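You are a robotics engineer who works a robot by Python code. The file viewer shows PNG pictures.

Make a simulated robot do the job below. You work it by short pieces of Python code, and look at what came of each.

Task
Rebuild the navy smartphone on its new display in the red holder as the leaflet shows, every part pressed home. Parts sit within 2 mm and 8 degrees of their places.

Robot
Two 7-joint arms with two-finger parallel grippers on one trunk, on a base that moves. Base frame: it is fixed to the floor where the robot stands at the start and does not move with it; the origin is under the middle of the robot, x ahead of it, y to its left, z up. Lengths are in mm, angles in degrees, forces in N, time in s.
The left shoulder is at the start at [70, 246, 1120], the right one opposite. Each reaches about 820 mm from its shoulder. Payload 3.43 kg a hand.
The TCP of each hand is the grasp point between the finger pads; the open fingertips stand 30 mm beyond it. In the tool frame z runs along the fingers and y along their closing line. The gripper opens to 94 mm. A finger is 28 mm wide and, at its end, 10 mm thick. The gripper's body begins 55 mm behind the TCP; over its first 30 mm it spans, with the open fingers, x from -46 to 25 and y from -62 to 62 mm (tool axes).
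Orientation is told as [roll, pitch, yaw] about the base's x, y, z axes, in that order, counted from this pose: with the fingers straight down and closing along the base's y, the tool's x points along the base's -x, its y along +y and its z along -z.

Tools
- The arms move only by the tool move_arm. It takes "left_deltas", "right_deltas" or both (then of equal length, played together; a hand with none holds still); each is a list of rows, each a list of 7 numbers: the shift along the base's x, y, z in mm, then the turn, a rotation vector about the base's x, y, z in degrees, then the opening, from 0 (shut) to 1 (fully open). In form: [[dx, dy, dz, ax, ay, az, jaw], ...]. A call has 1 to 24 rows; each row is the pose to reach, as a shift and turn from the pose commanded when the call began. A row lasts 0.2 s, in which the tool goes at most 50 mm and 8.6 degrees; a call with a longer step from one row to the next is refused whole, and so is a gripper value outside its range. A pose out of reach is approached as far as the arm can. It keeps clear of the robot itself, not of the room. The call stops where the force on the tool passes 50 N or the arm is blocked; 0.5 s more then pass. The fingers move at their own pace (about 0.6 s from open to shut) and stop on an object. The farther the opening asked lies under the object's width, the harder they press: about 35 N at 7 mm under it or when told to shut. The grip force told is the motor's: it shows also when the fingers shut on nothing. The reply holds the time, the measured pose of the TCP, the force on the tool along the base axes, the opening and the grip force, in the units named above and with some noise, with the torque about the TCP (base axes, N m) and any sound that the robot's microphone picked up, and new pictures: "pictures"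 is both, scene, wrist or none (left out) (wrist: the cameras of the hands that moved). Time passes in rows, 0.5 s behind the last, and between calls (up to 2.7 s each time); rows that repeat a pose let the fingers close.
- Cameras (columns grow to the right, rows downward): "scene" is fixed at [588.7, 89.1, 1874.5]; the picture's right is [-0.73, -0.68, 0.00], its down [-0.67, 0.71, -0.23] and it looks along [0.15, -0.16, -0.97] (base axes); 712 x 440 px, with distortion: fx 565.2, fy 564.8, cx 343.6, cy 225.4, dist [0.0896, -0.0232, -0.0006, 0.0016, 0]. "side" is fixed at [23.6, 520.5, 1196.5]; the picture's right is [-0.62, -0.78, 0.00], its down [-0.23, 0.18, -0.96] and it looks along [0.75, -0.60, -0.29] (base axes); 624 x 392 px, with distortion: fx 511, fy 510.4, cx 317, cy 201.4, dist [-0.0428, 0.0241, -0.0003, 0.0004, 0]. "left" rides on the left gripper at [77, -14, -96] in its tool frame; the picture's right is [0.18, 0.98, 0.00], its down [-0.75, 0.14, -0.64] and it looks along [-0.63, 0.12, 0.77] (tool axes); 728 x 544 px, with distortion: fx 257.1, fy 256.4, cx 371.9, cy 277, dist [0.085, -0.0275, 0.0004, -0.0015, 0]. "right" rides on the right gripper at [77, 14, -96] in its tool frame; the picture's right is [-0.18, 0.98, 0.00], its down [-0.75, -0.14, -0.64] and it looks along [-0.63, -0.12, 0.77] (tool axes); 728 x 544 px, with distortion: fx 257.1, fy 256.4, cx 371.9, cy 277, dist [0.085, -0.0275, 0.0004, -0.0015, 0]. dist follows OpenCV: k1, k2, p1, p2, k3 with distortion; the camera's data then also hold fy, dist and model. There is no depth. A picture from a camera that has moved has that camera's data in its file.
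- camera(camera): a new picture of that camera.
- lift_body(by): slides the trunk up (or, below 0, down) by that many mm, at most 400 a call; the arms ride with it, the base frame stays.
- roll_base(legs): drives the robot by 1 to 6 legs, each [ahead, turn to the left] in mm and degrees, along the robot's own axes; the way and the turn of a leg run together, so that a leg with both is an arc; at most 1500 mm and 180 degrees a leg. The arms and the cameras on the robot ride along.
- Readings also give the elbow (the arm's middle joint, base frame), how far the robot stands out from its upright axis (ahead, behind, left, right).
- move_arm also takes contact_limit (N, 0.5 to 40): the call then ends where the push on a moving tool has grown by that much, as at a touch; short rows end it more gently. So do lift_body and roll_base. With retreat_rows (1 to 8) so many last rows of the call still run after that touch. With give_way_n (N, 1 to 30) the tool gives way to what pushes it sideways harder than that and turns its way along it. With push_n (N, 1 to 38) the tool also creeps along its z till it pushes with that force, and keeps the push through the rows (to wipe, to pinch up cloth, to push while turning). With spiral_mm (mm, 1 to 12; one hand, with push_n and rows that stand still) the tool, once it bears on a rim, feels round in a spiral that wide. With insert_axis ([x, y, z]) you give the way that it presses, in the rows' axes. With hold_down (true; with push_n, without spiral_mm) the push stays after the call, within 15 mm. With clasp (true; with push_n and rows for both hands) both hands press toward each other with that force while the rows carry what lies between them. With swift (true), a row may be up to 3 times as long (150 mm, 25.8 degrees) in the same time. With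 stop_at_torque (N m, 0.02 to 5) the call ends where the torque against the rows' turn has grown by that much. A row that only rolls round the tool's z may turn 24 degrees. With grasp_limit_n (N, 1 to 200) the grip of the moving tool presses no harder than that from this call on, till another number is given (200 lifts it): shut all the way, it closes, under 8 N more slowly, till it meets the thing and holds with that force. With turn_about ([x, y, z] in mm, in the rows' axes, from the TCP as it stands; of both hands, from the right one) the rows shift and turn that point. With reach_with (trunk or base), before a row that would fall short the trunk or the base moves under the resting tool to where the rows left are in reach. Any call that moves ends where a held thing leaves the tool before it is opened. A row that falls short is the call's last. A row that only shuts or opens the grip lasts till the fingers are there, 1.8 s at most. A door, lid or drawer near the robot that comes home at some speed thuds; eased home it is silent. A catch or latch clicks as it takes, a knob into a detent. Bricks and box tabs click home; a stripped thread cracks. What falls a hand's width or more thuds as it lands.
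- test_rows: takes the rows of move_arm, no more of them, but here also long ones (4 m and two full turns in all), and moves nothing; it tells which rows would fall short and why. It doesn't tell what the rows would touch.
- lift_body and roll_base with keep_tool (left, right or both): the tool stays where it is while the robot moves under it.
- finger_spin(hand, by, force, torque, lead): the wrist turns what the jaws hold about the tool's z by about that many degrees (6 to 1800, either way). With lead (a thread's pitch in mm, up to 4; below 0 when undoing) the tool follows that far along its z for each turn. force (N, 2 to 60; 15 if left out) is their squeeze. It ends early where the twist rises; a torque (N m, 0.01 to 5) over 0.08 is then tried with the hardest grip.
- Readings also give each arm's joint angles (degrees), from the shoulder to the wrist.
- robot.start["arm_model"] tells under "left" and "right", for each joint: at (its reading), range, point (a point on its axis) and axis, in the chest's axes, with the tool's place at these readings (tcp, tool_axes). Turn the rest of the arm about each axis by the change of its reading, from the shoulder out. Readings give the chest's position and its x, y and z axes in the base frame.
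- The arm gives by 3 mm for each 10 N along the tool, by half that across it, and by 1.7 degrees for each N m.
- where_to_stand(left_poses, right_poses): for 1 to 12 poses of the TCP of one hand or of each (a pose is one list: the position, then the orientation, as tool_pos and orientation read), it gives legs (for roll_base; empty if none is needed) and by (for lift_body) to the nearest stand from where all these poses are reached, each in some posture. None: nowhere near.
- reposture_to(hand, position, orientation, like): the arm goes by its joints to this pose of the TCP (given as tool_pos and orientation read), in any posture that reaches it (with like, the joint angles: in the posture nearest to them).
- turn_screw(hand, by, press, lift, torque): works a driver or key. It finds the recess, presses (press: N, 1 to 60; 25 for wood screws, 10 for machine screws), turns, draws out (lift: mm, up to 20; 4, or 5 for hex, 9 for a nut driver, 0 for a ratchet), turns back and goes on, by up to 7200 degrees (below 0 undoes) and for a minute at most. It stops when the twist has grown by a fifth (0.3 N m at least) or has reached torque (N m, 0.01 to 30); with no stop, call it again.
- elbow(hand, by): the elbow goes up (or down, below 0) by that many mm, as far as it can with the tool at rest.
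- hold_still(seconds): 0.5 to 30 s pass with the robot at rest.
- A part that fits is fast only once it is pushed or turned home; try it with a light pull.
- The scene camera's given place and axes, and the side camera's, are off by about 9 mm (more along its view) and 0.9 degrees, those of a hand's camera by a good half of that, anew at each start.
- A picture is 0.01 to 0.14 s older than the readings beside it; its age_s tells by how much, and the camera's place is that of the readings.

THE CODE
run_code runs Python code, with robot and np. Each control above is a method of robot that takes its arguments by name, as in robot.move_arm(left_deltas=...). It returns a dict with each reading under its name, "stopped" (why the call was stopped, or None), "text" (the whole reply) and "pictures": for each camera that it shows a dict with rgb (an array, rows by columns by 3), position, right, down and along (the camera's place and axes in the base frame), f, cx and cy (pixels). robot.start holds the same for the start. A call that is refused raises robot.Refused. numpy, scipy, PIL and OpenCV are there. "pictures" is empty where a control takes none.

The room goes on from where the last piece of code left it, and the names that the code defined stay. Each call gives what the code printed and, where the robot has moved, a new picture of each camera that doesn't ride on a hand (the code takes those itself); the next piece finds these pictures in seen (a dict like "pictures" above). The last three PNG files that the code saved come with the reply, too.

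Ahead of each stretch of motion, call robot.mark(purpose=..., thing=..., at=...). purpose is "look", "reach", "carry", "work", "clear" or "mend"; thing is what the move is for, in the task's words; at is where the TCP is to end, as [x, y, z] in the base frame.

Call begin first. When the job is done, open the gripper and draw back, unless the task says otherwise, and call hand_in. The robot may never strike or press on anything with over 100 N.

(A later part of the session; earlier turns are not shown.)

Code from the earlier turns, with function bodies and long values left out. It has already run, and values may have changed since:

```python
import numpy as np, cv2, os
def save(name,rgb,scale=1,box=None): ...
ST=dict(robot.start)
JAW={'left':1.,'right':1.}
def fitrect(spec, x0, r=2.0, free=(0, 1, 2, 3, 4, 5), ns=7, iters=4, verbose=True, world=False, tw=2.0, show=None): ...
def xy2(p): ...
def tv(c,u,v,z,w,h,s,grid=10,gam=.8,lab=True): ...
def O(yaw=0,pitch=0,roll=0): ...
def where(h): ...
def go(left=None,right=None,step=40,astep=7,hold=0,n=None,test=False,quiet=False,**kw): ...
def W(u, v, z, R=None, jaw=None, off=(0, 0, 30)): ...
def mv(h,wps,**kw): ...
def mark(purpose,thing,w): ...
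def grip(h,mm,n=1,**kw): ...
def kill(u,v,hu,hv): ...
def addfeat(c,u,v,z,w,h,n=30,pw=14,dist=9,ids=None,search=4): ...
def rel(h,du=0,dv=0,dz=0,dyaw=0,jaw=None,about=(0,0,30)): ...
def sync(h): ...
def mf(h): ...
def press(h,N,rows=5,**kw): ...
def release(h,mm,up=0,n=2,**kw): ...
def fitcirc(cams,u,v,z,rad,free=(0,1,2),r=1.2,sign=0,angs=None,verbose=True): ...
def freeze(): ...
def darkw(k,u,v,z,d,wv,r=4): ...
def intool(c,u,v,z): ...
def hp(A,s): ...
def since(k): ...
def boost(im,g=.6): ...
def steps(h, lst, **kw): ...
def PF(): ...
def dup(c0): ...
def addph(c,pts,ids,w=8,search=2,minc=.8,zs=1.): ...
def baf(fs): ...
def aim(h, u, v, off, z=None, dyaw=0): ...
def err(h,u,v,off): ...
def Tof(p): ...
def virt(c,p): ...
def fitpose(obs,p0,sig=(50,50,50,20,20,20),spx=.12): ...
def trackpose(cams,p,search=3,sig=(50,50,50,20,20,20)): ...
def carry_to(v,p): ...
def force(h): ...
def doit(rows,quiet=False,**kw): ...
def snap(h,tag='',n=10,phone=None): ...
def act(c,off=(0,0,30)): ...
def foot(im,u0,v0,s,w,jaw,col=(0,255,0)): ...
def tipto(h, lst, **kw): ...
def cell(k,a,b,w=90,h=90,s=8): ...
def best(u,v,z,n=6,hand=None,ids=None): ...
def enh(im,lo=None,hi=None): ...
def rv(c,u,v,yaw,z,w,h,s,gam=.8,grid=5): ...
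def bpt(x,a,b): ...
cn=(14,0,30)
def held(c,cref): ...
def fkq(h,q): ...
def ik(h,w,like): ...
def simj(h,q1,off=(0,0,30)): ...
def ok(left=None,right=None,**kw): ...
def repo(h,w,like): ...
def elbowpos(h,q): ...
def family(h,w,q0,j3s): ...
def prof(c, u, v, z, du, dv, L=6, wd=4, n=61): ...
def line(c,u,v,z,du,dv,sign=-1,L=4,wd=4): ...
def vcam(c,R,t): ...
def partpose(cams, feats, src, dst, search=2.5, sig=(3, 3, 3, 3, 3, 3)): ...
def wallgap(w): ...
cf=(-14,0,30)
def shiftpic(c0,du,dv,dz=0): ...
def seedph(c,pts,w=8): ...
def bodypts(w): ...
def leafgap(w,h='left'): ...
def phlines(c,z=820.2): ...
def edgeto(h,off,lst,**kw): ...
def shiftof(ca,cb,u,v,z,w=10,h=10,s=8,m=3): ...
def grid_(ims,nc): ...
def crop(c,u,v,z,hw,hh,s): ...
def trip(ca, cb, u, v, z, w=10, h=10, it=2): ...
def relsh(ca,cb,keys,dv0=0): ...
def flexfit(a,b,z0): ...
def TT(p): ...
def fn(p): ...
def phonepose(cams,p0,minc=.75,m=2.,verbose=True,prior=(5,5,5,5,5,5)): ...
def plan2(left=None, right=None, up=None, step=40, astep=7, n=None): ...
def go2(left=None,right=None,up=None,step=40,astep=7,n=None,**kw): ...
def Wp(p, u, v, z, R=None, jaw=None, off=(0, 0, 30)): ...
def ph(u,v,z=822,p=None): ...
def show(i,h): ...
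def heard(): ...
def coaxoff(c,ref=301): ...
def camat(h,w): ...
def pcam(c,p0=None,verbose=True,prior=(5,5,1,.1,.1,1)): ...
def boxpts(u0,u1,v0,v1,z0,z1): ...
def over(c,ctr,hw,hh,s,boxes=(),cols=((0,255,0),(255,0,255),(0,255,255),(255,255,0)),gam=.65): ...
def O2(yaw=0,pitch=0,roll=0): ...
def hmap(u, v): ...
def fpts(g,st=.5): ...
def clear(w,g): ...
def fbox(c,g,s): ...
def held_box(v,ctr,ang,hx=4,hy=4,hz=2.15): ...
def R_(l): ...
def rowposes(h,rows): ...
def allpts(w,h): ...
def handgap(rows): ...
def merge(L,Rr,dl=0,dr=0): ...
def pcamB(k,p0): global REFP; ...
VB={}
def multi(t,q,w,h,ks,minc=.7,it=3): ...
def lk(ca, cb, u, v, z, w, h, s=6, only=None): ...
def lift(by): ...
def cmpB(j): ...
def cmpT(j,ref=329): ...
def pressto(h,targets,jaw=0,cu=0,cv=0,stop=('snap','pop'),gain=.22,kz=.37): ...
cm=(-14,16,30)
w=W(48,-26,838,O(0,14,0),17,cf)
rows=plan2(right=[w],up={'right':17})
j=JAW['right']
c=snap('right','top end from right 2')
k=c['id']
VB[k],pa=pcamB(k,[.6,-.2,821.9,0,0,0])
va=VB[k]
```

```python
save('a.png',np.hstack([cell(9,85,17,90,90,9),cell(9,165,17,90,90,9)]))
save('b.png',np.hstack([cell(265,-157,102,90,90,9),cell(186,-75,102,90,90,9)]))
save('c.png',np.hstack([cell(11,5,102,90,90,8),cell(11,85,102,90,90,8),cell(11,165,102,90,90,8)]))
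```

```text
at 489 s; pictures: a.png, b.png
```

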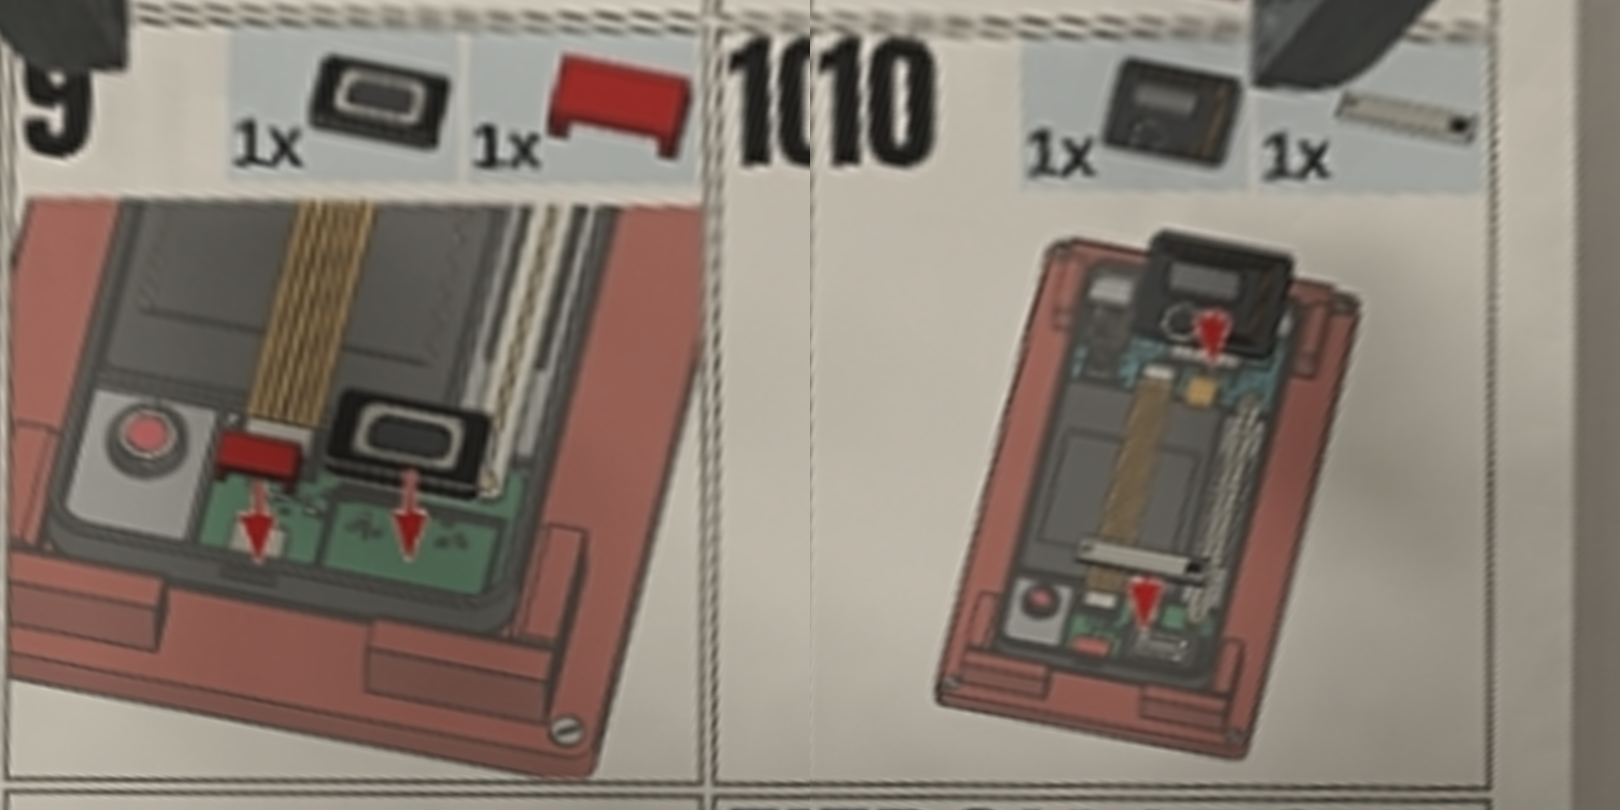

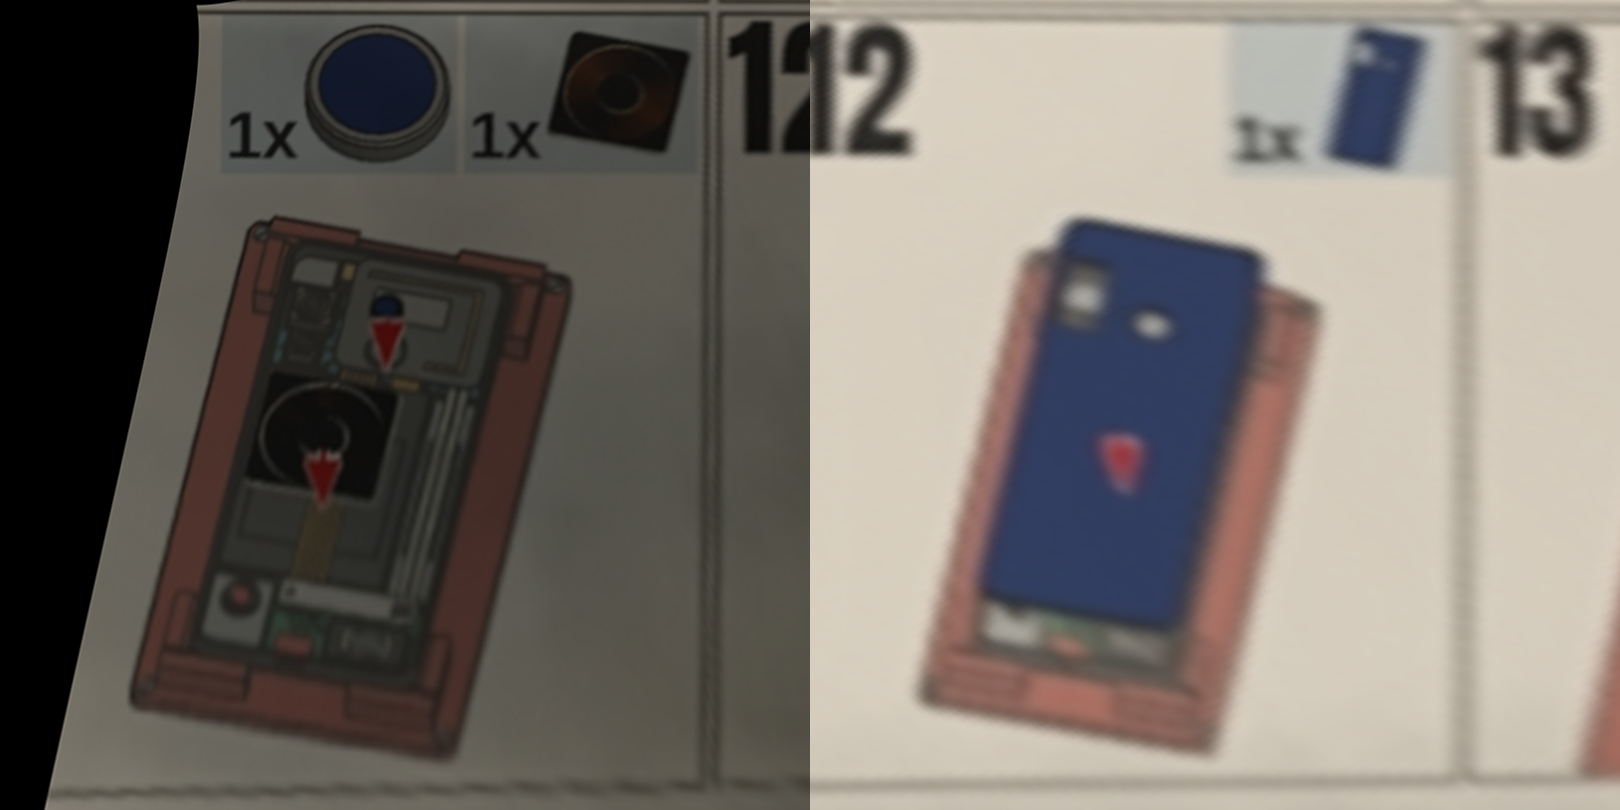

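```python
Rs=O(0,-10,0)
w=W(-40.1,-85,814,Rs,18,cn); mark('reach','USB seal',w)
go2(right=[W(-30,-80,838,O(0,-6,0),18,cn),W(-39.5,-85,826,Rs,18,cn),w],grasp_limit_n=8)
c=snap('right','over seal 2')
print(act(c,cn))
x=fitrect([(c,'T',-5,5,0),(c,'B',-5,5,0),(c,'L',-2.5,2.5,0),(c,'R',-2.5,2.5,0)],[-37.9,-84.9,0,3.5,6.45,809.5],r=1.2,free=(0,1,2,3,4))
save('a.png',rv(c,-38,-85,0,809.5,30,30,24))
```

```text
right tip [-26.25 -84.92 816.51] ori [-0.01 -9.99 -0.03] | read tip [-25.95 -84.57 816.87] F [0.  0.  0.5] T [-0.03 -0.01  0.01] open 17.0 grip 0.0 q [110, 33, 32, 119, -101, -42, 78] elb [-211, -246, 1285]
  t 491.1 stopped: None chest z 1226.3 ["right joints allow a turn about the tool's z of: [100.0, -320.0]"]
pic 348 right over seal 2 table feat 4 med 0.09 d [-0.25  0.42 -0.62] [ 0.02  0.01 -0.01] vs est [ 0.29  0.76 -0.49]
   tip [-26.01 -84.2  816.01] ori [-0.05 -9.88 -0.26]
   cmd tip [-26.07 -84.43 816.18] ori [-0.02 -9.96 -0.1 ] g 0.66
[-39.8  -84.14 813.61]
u -38.58 v -85.05 yaw 1.30 L 7.20 W 12.97 z 809.50 | 348T -0.00~0.03 348B 0.04~0.15 348L 0.03~0.04 348R -0.01~0.05
at 491 s; pictures: scene, side, a.png
```

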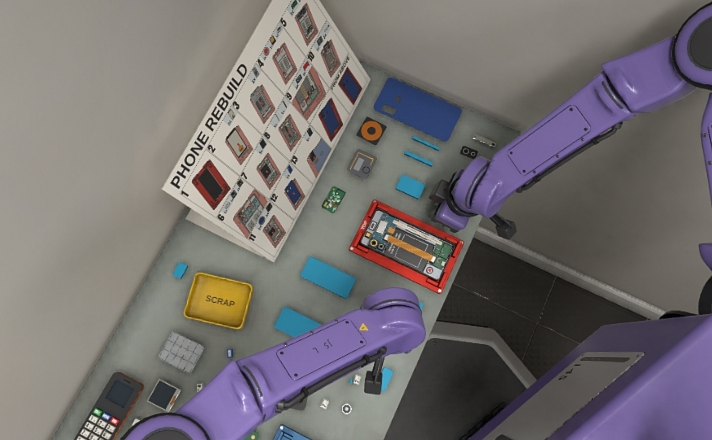

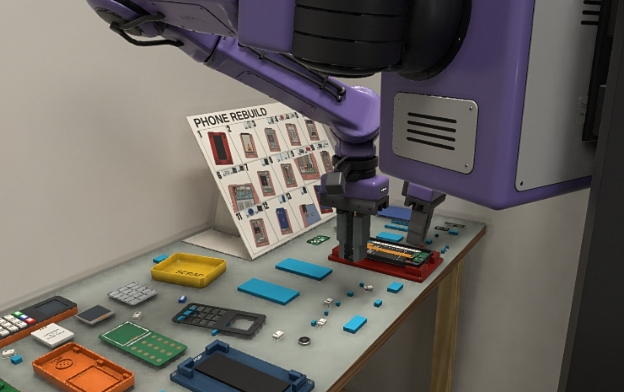

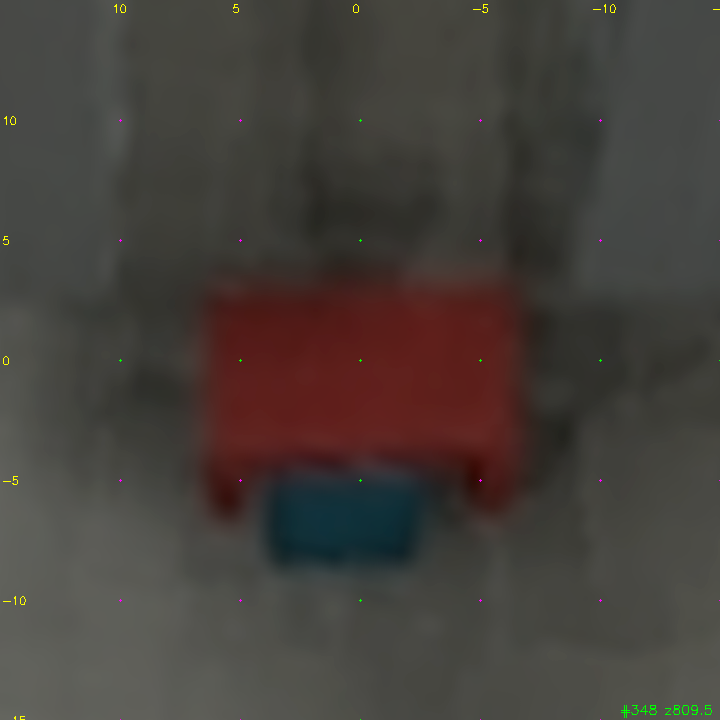

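```python
d=np.array([-40.6,-85.3,806.3])-act(c,cn); print(d)
w=rel('right',*d); mark('reach','USB seal',w)
steps('right',[(d[0],d[1],d[2]*f,17) for f in(.25,.6,.88,1,1)]+[(d[0],d[1],d[2],0)]*3,grasp_limit_n=8); print(mf('right'))
c=snap('right','seal pinched'); cSL=c
print(act(c,cn))
xs=fitrect([(c,'T',-4,4,0),(c,'B',-4,4,0)],[-38.4,-85.05,0,3.5,6.45,809.5],r=1.2,free=(0,2,3))
save('a.png',rv(c,-38,-85,0,809.5,30,30,24))
```

```text
[-0.8  -1.16 -7.31]
right tip [-26.89 -85.63 808.88] ori [-0.02 -9.94 -0.11] | read tip [-27.21 -86.09 808.95] F [-0.7  0.8 -0.2] T [ 0.02  0.02 -0.01] open 12.9 grip 6.3 q [108, 32, 32, 118, -102, -42, 78] elb [-210, -248, 1284]
  t 493.1 stopped: None chest z 1226.3 ["right joints allow a turn about the tool's z of: [100.0, -320.0]"]
[-0.54  0.62 -0.11]
pic 349 right seal pinched table feat 3 med 0.07 d [ 0.01  0.21 -0.2 ] [ 0.01 -0.   -0.  ] vs est [-0.31 -0.26 -0.32]
   tip [-27.28 -85.9  808.55] ori [-0.03 -9.8  -0.26]
   cmd tip [-27.04 -85.73 808.75] ori [-0.02 -9.9  -0.16] g 0.41
[-41.07 -85.84 806.16]
u -37.62 v -85.05 yaw 6.70 L 7.88 W 12.90 z 809.50 | 349T 0.00~0.08 349B -0.01~0.15
at 493 s; pictures: scene, side, a.png
```

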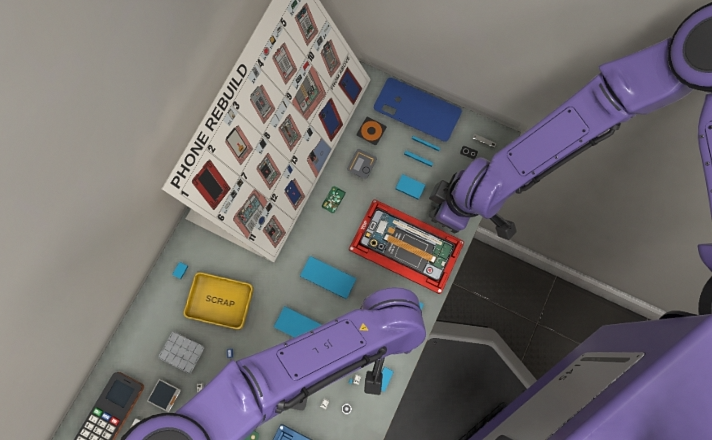

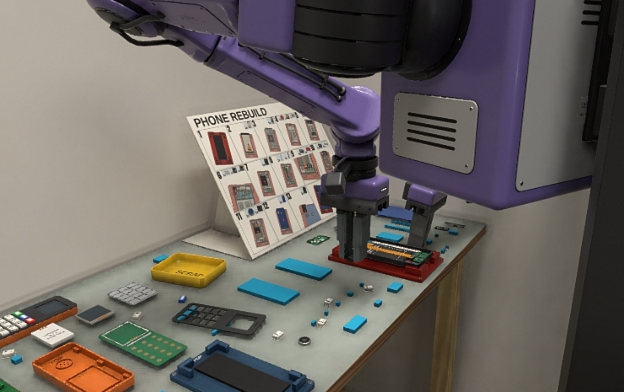

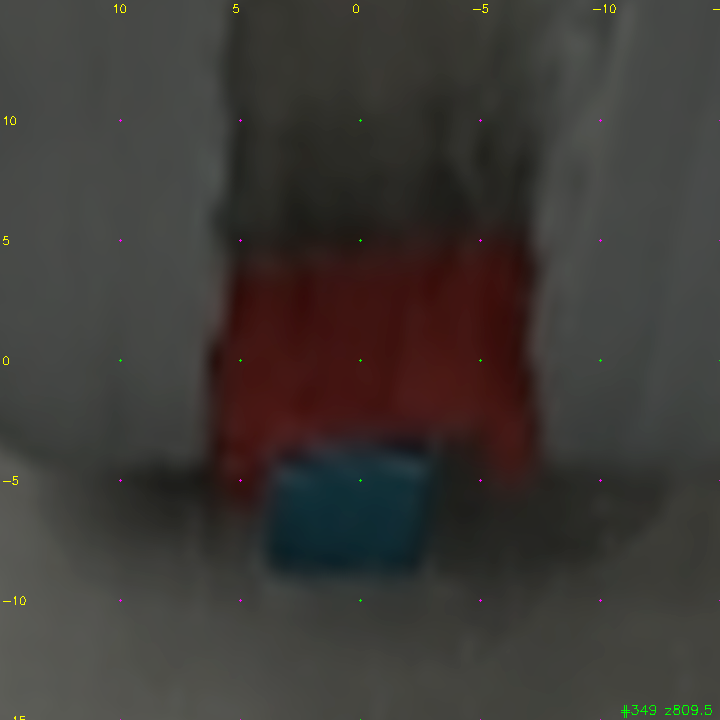

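```python
w=W(-78.0,4.0,830.5,Rs,0,cn); mark('carry','USB seal',w)
go2(right=[W(-44,-78,838,Rs,0,cn),W(-76,0,837,Rs,0,cn),w],up={'right':20})
c=snap('right','seal over USB'); k=c['id']; VB[k],pa=pcam(k,[.6,-.2,821.9,0,0,0]); va=VB[k]
print(act(c,cn),xy2(va['P']+va['R']@cn))
hc=held(c,cSL)
save('a.png',np.hstack([rv(cSL,-38,-85,0,809.5,24,24,26,gam=.45),rv(hc,-38,-85,0,809.5,24,24,26,gam=.55),tv(va,-72,4,822.8,24,24,26,grid=2,gam=.6)]))
```

```text
right tip [-64.28   3.84 832.92] ori [-0.02 -9.99  0.03] | read tip [-64.76   2.69 832.84] F [0.1 0.2 0.9] T [ 0.02 -0.02  0.  ] open 12.9 grip 5.6 q [108, 25, 38, 130, -107, -53, 101] elb [-178, -225, 1291]
  t 495.3 stopped: None chest z 1226.5 ["right joints allow a turn about the tool's z of: [80.0, -230.0]"]
pic 350 right seal over USB table feat 8 med 0.06 d [ 0.47  0.21 -0.35] [ 0.02  0.   -0.09] vs est [ 0.32 -0.89 -0.5 ]
   tip [-63.99   2.89 832.41] ori [-0.14 -9.92  0.11]
   cmd tip [-64.11   3.33 832.64] ori [-0.06 -9.97  0.05] g 0.55
phone [  1.41  -1.44 821.93  -0.    -0.     0.04] n 1 rms px 0.00 []
[-77.78   2.87 830.  ] [-79.18   4.37 830.07]
at 495 s; pictures: scene, side, a.png
```

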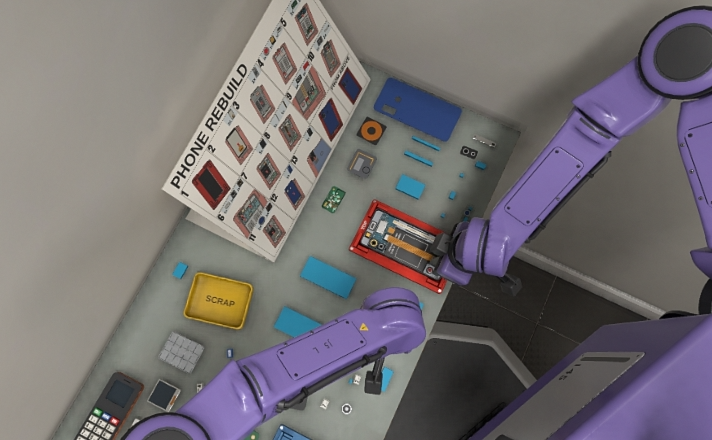

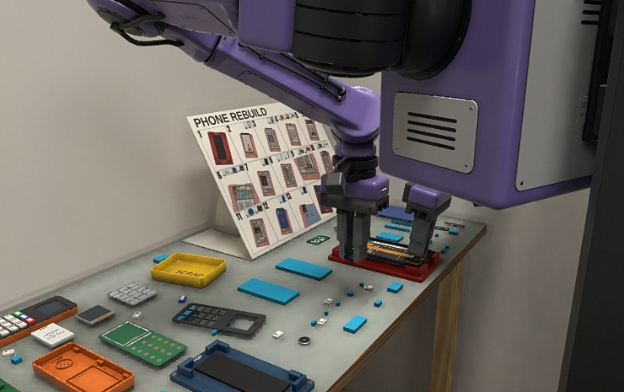

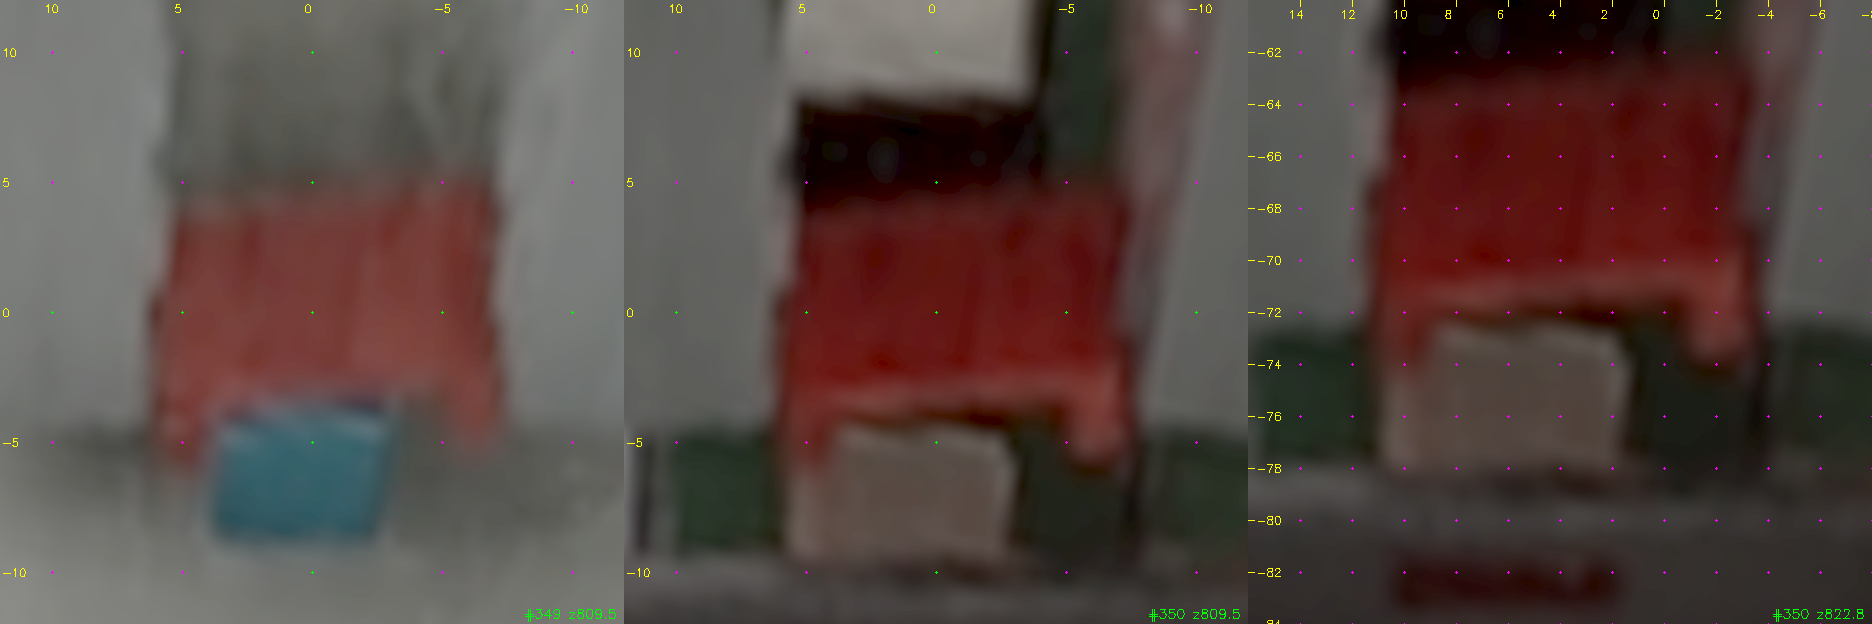

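```python
xu=fitrect([(c,'T',-3,3,0),(c,'L',-2.5,-.5,0),(c,'R',-2.5,1.5,0)],[-74.3,4.56,0,3.1,4.3,822.8],r=1.,free=(0,1,4))
for j in(338,335,326): xx=fitrect([(VB[j],'T',-3,3,0),(VB[j],'B',-3,3,0),(VB[j],'L',-2,2,0),(VB[j],'R',-2,2,0)],[-75.6,4.7,0,3.1,4.2,822.8],r=1.,free=(0,1,3,4))
save('a.png',np.hstack([tv(c,-70,4,822.8,50,36,16,grid=2,gam=.5),tv(VB[335],-70,4,826.6,50,36,16,grid=2,gam=.5)]))
save('b.png',c['rgb'],1.5)
```

```text
u -74.43 v 4.66 yaw 0.00 L 6.20 W 9.19 z 822.80 | 350T -0.02~0.18 350L 0.02~0.05 350R 0.03~0.10
u -75.74 v 4.81 yaw 0.00 L 5.70 W 7.69 z 822.80 | 338T -0.00~0.01 338B 0.00~0.01 338L 0.01~0.02 338R -0.01~0.06
u -75.76 v 4.77 yaw 0.00 L 5.70 W 7.69 z 822.80 | 335T -0.01~0.02 335B -0.01~0.03 335L -0.00~0.01 335R 0.01~0.07
u -75.80 v 4.90 yaw 0.00 L 5.69 W 7.65 z 822.80 | 326T 0.00~0.02 326B 0.00~0.03 326L -0.00~0.02 326R 0.01~0.07
at 495 s; pictures: a.png, b.png
```

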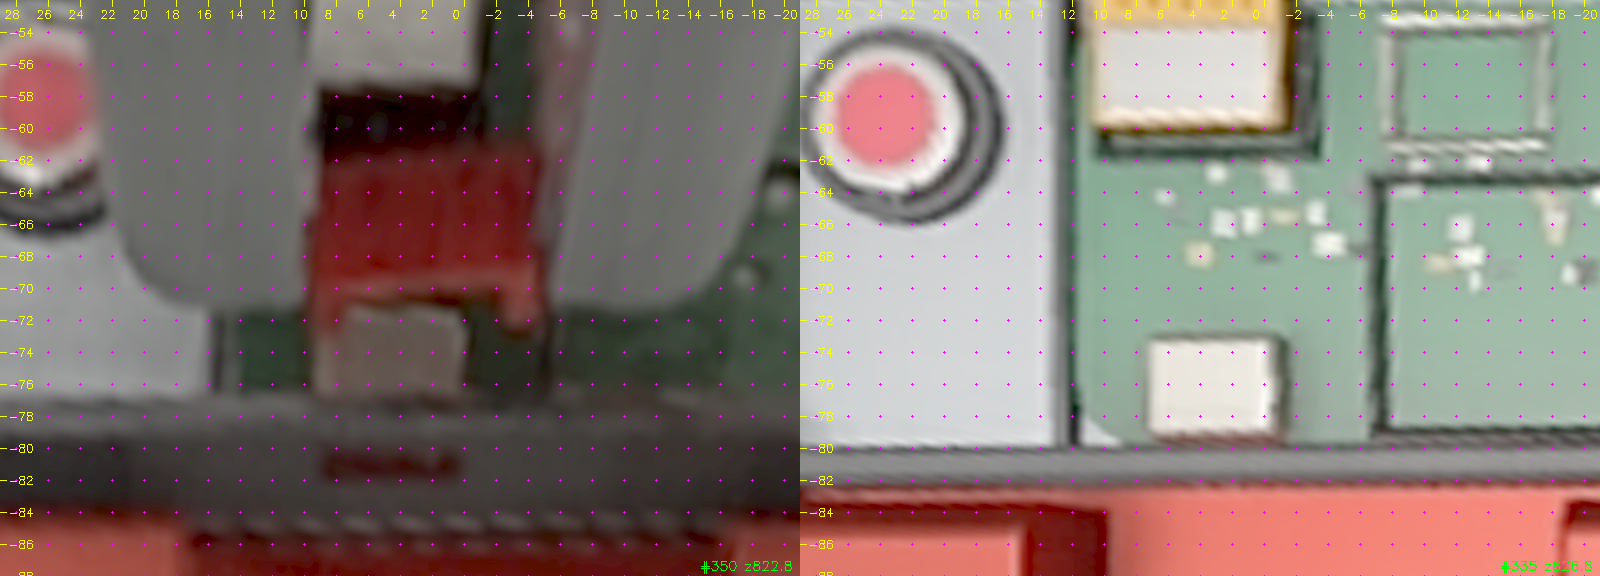

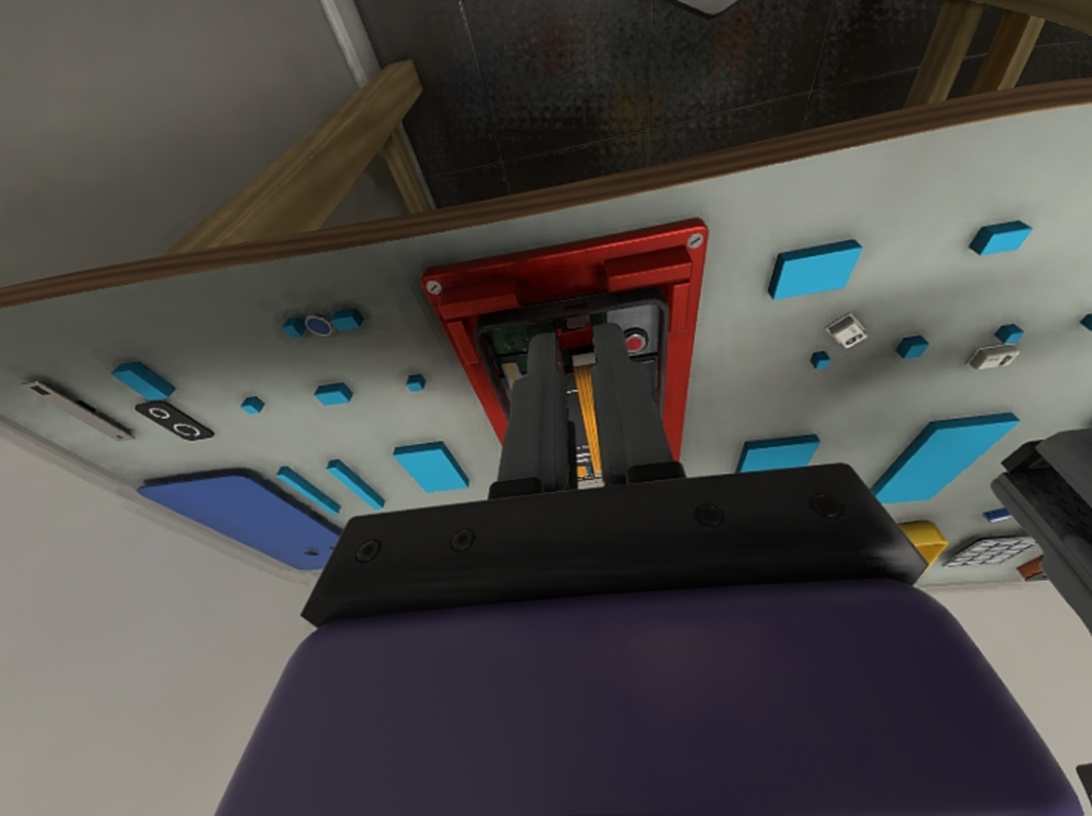

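```python
w=rel('right',.4,1.75,-6.6); mark('carry','USB seal',w)
steps('right',[(.3,1.3,-1,0),(.4,1.75,-3,0),(.4,1.75,-5,0),(.4,1.75,-6.3,0),(.4,1.75,-6.6,0)])
c2=snap('right','seal low')
print(act(c2,cn))
print([shiftof(c,c2,*q) for q in((-58,26,822,8,8),(-81,4.5,824,14,5),(-90,30,823,16,14),(-90,-30,823,16,14))])
save('a.png',np.hstack([tv(j,-72,4,822.8,30,24,26,grid=2,gam=.45) for j in(c,c2)]))
```

```text
right tip [-63.71   5.02 826.1 ] ori [-0.07 -9.96  0.08] | read tip [-63.75   4.18 827.07] F [ 0.2  0.3 -0.8] T [-0.02 -0.03 -0.02] open 12.9 grip 6.5 q [106, 25, 38, 129, -108, -53, 102] elb [-177, -221, 1280]
  t 496.5 stopped: None chest z 1226.5 ["right joints allow a turn about the tool's z of: [80.0, -220.0]"]
pic 351 right seal low table feat 6 med 0.12 d [ 0.46  0.42 -0.3 ] [ 0.07  0.01 -0.04] vs est [ 0.78 -0.54  0.43]
   tip [-62.97   4.48 826.52] ori [-0.09 -9.89  0.23]
   cmd tip [-63.44   4.83 826.25] ori [-0.08 -9.94  0.12] g 0.37
[-76.76   4.43 824.12]
[[0.19, 0.13, 0.88], [-0.03, -0.25, 0.89], [0.01, 0.81, 0.97], [-0.01, -0.12, 0.99]]
at 497 s; pictures: scene, side, a.png
```

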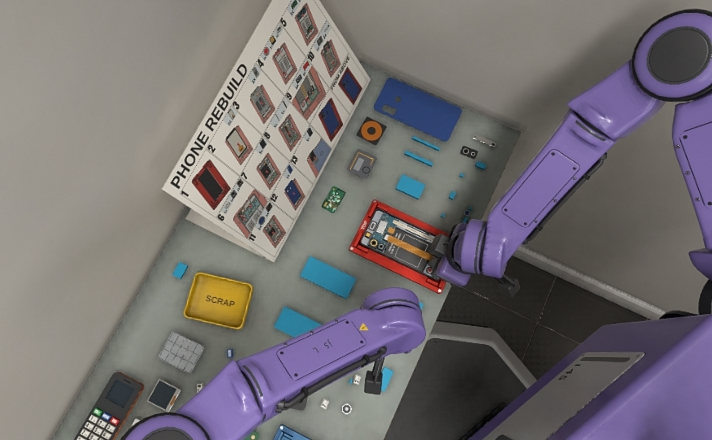

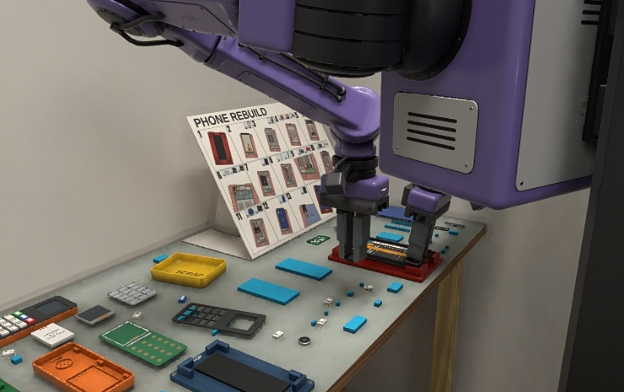

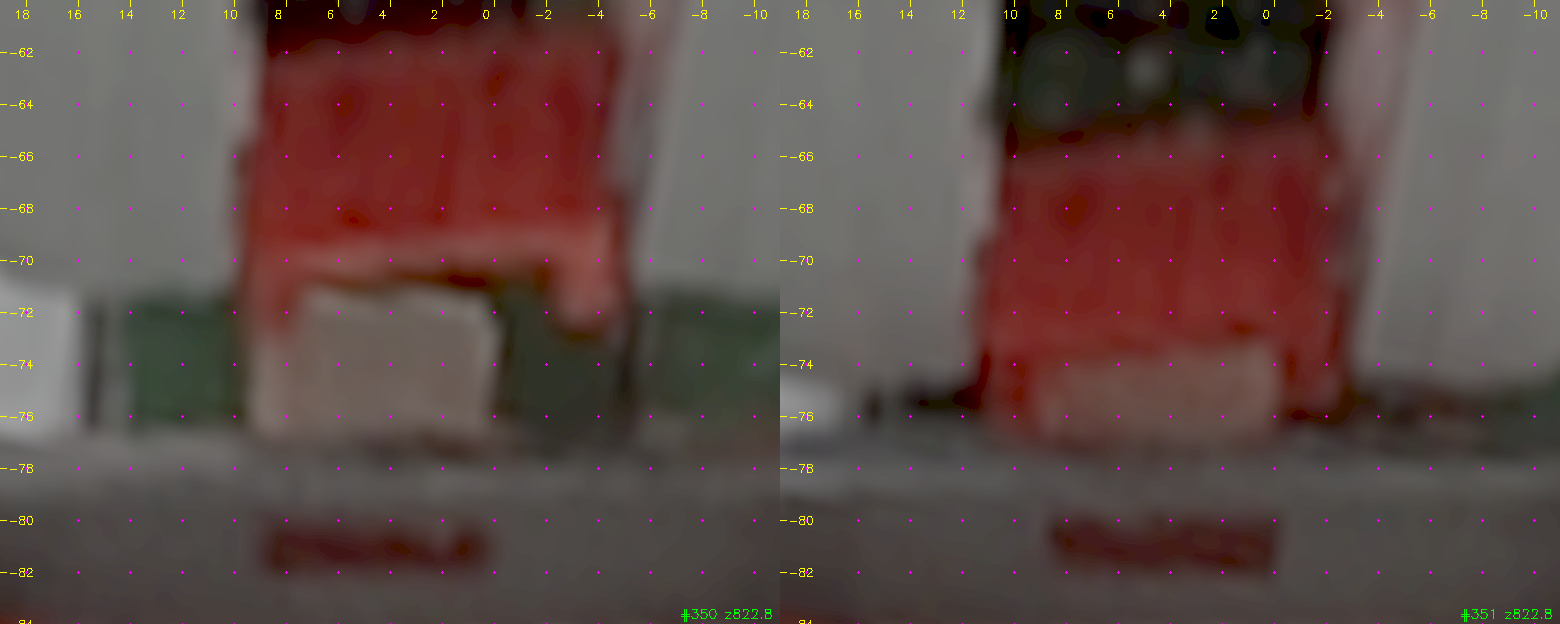

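```python
w=rel('right',-.6,-.2,-4); mark('carry','USB seal',w)
steps('right',[(-.6,-.2,z_,0) for z_ in(-.6,-1.5,-2.4,-3.2,-3.9,-3.9,-3.9)],quiet=True); print(where('right'),mf('right'),heard())
if not heard() and mf('right')[2]<4:
    mark('work','USB seal',w)
    for j in range(3):
        steps('right',[(0,0,-.7,0)]*3,quiet=True); print(where('right'),mf('right'),heard())
        if heard() or mf('right')[2]>4: break
c3=snap('right','seal down')
print(act(c3,cn),ST['right_opening'])
save('a.png',np.hstack([tv(j,-72,4,823.8,30,24,26,grid=2,gam=.45) for j in(c2,c3)]))
```

```text
tip [-64.06   4.65 822.38] ori [-0.08 -9.94  0.12] [ 0.82 -2.2   1.83] ['heard: snap']
pic 352 right seal down table feat 6 med 0.10 d [ 0.36 -0.41 -0.67] [-0.    0.   -0.09] vs est [-0.36 -0.26  0.42]
   tip [-64.41   4.35 822.8 ] ori [-0.15 -9.94  0.17]
   cmd tip [-64.08   4.66 822.36] ori [-0.08 -9.94  0.12] g 0.07
[-78.2    4.31 820.38] 12.7
at 498 s; pictures: scene, side, a.png
```

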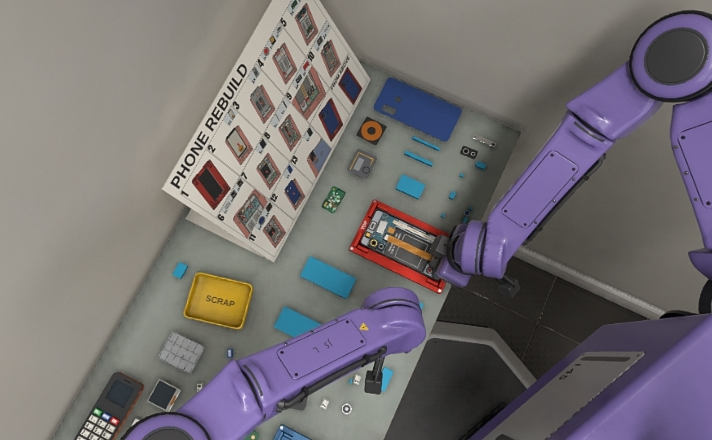

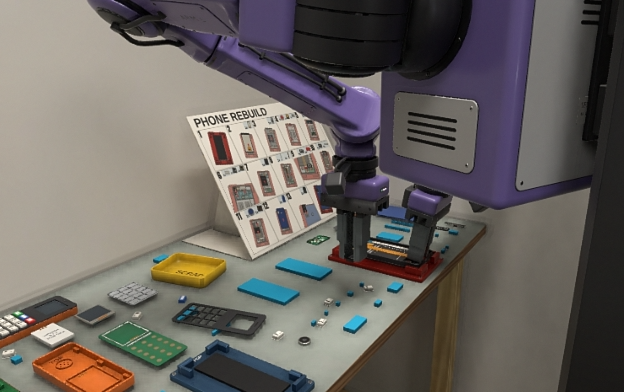

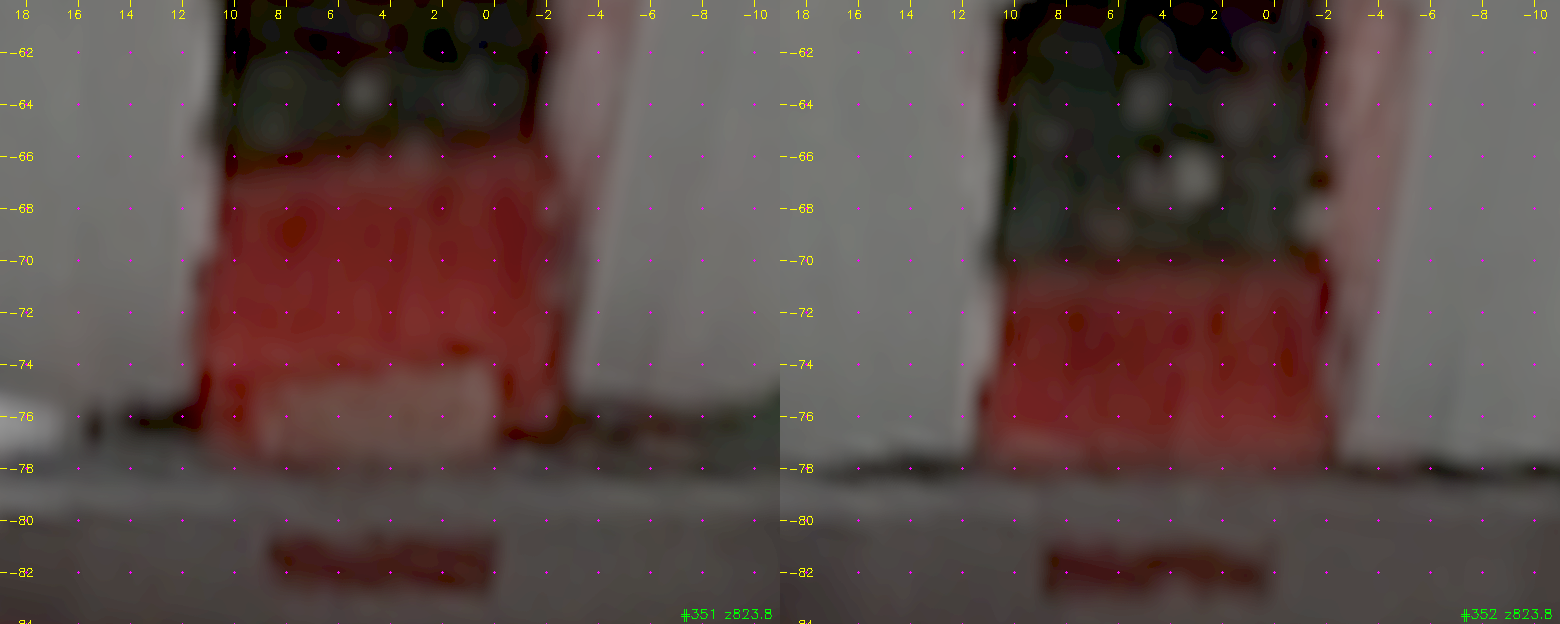

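```python
w=rel('right',0,0,16); mark('clear','USB seal',w)
steps('right',[(.15,-.35,.35,0),(.2,-.45,.55,0),(.2,-.45,.55,0),(.2,-.45,.55,16),(.2,-.45,.55,16),(.2,-.45,.6,16),(.6,-.45,2.5,16),(1.4,-.45,7,16),(2.2,-.45,12,16),(2.8,-.45,16,16)])
c4=snap('right','seal let go')
print(act(c4,cn))
save('a.png',np.hstack([tv(c4,-68,-5,823.8,60,30,16,grid=2,gam=.5)]))
print(best(141,-112,810,8)); print(best(152,-180,810,6)); print(best(-47,-256,810,6)); print(best(-78,-111,803,6)); print(best(-30,-221,803,6)); print(best(95,-260,810,6))
```

```text
right tip [-61.32   4.2  838.36] ori [-0.08 -9.93  0.14] | read tip [-62.18   4.11 838.5 ] F [ 0.3 -0.6  0.4] T [-0.01  0.   -0.02] open 15.7 grip 0.1 q [109, 25, 39, 130, -105, -53, 101] elb [-180, -218, 1290]
  t 500.4 stopped: None chest z 1226.5 ["right joints allow a turn about the tool's z of: [80.0, -240.0]"]
pic 353 right seal let go table feat 5 med 0.06 d [ 0.78 -0.04 -0.65] [ 0.03  0.   -0.07] vs est [-0.07 -0.06 -0.54]
   tip [-61.43   4.12 837.82] ori [-0.13 -9.84  0.19]
   cmd tip [-61.35   4.18 838.21] ori [-0.1  -9.9   0.16] g 0.29
[-75.23   4.07 835.42]
[(230, 261, 'left', [170, 320], 'front camera pinched'), (230, 263, 'left', [165, 319], 'front camera low 2'), (231, 253, 'left', [184, 314], 'front camera pressed 4'), (231, 262, 'left', [166, 318], 'front camera over pocket 2'), (232, 187, 'right', [524, 320], 'around coax'), (232, 188, 'right', [524, 321], 'coax gripped'), (232, 255, 'left', [182, 315], 'front camera pressed 5'), (232, 260, 'left', [170, 321], 'around front camera 2')]
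[(238, 185, 'right', [429, 322], 'over coax'), (252, 33, 'right', [140, 260], 'above motor'), (272, 35, 'right', [15, 282], 'touch table'), (272, 36, 'right', [17, 278], 'motor gripped'), (273, 253, 'left', [72, 316], 'front camera pressed 4'), (274, 261, 'left', [54, 323], 'front camera pinched')]
[(130, 35, 'right', [278, 44], 'touch table'), (130, 36, 'right', [281, 45], 'motor gripped'), (145, 187, 'right', [201, 19], 'around coax'), (145, 188, 'right', [204, 22], 'coax gripped'), (150, 34, 'right', [294, 46], 'above motor'), (161, 185, 'right', [229, 33], 'over coax')]
[(139, 349, 'right', [318, 158], 'seal pinched'), (146, 348, 'right', [315, 149], 'over seal 2'), (155, 272, 'right', [320, 143], 'over seal'), (155, 278, 'right', [306, 34], 'around askew phone'), (155, 279, 'right', [306, 34], 'phone gripped 2'), (160, 311, 'right', [121, 101], 'coax pressed 4')]
[(141, 187, 'right', [316, 61], 'around coax'), (141, 188, 'right', [318, 64], 'coax gripped'), (144, 35, 'right', [280, 155], 'touch table'), (144, 36, 'right', [282, 154], 'motor gripped'), (158, 185, 'right', [326, 69], 'over coax'), (162, 33, 'right', [364, 100], 'above motor')]
[(191, 187, 'right', [317, 300], 'around coax'), (192, 188, 'right', [318, 301], 'coax gripped'), (205, 33, 'right', [87, 101], 'above motor'), (205, 185, 'right', [323, 287], 'over coax'), (247, 173, 'right', [204, 324], 'around battery'), (247, 174, 'right', [204, 324], 'battery gripped')]
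at 500 s; pictures: scene, side, a.png
```

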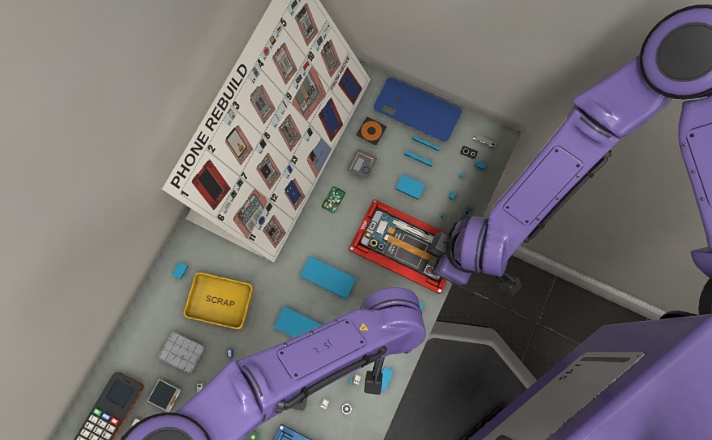

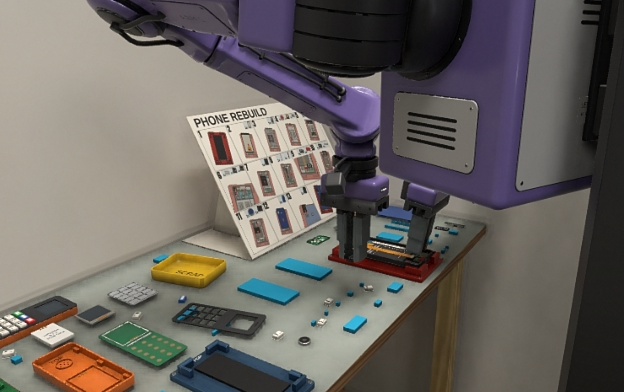

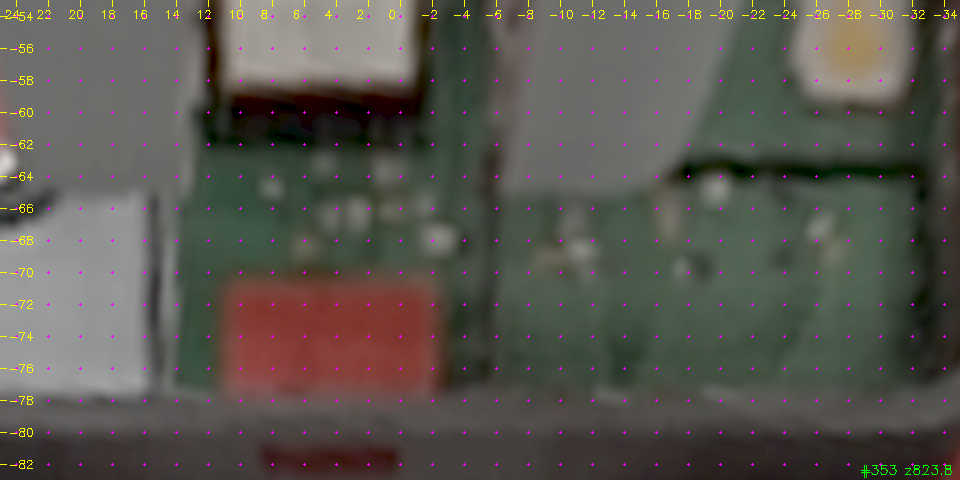

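```python
save('a.png',grid_([tv(k,145,-145,809,140,80,5.5,grid=10,gam=.7) for k in(261,187,33,194)],2))
save('b.png',grid_([tv(k,-45,-240,807,80,80,7,grid=10,gam=.7) for k in(35,187,185,33)],2))
save('c.png',grid_([tv(k,-78,-111,803,44,36,14,grid=5,gam=.7) for k in(349,311,350,194)],2))
```

```text
at 500 s; pictures: a.png, b.png, c.png
```

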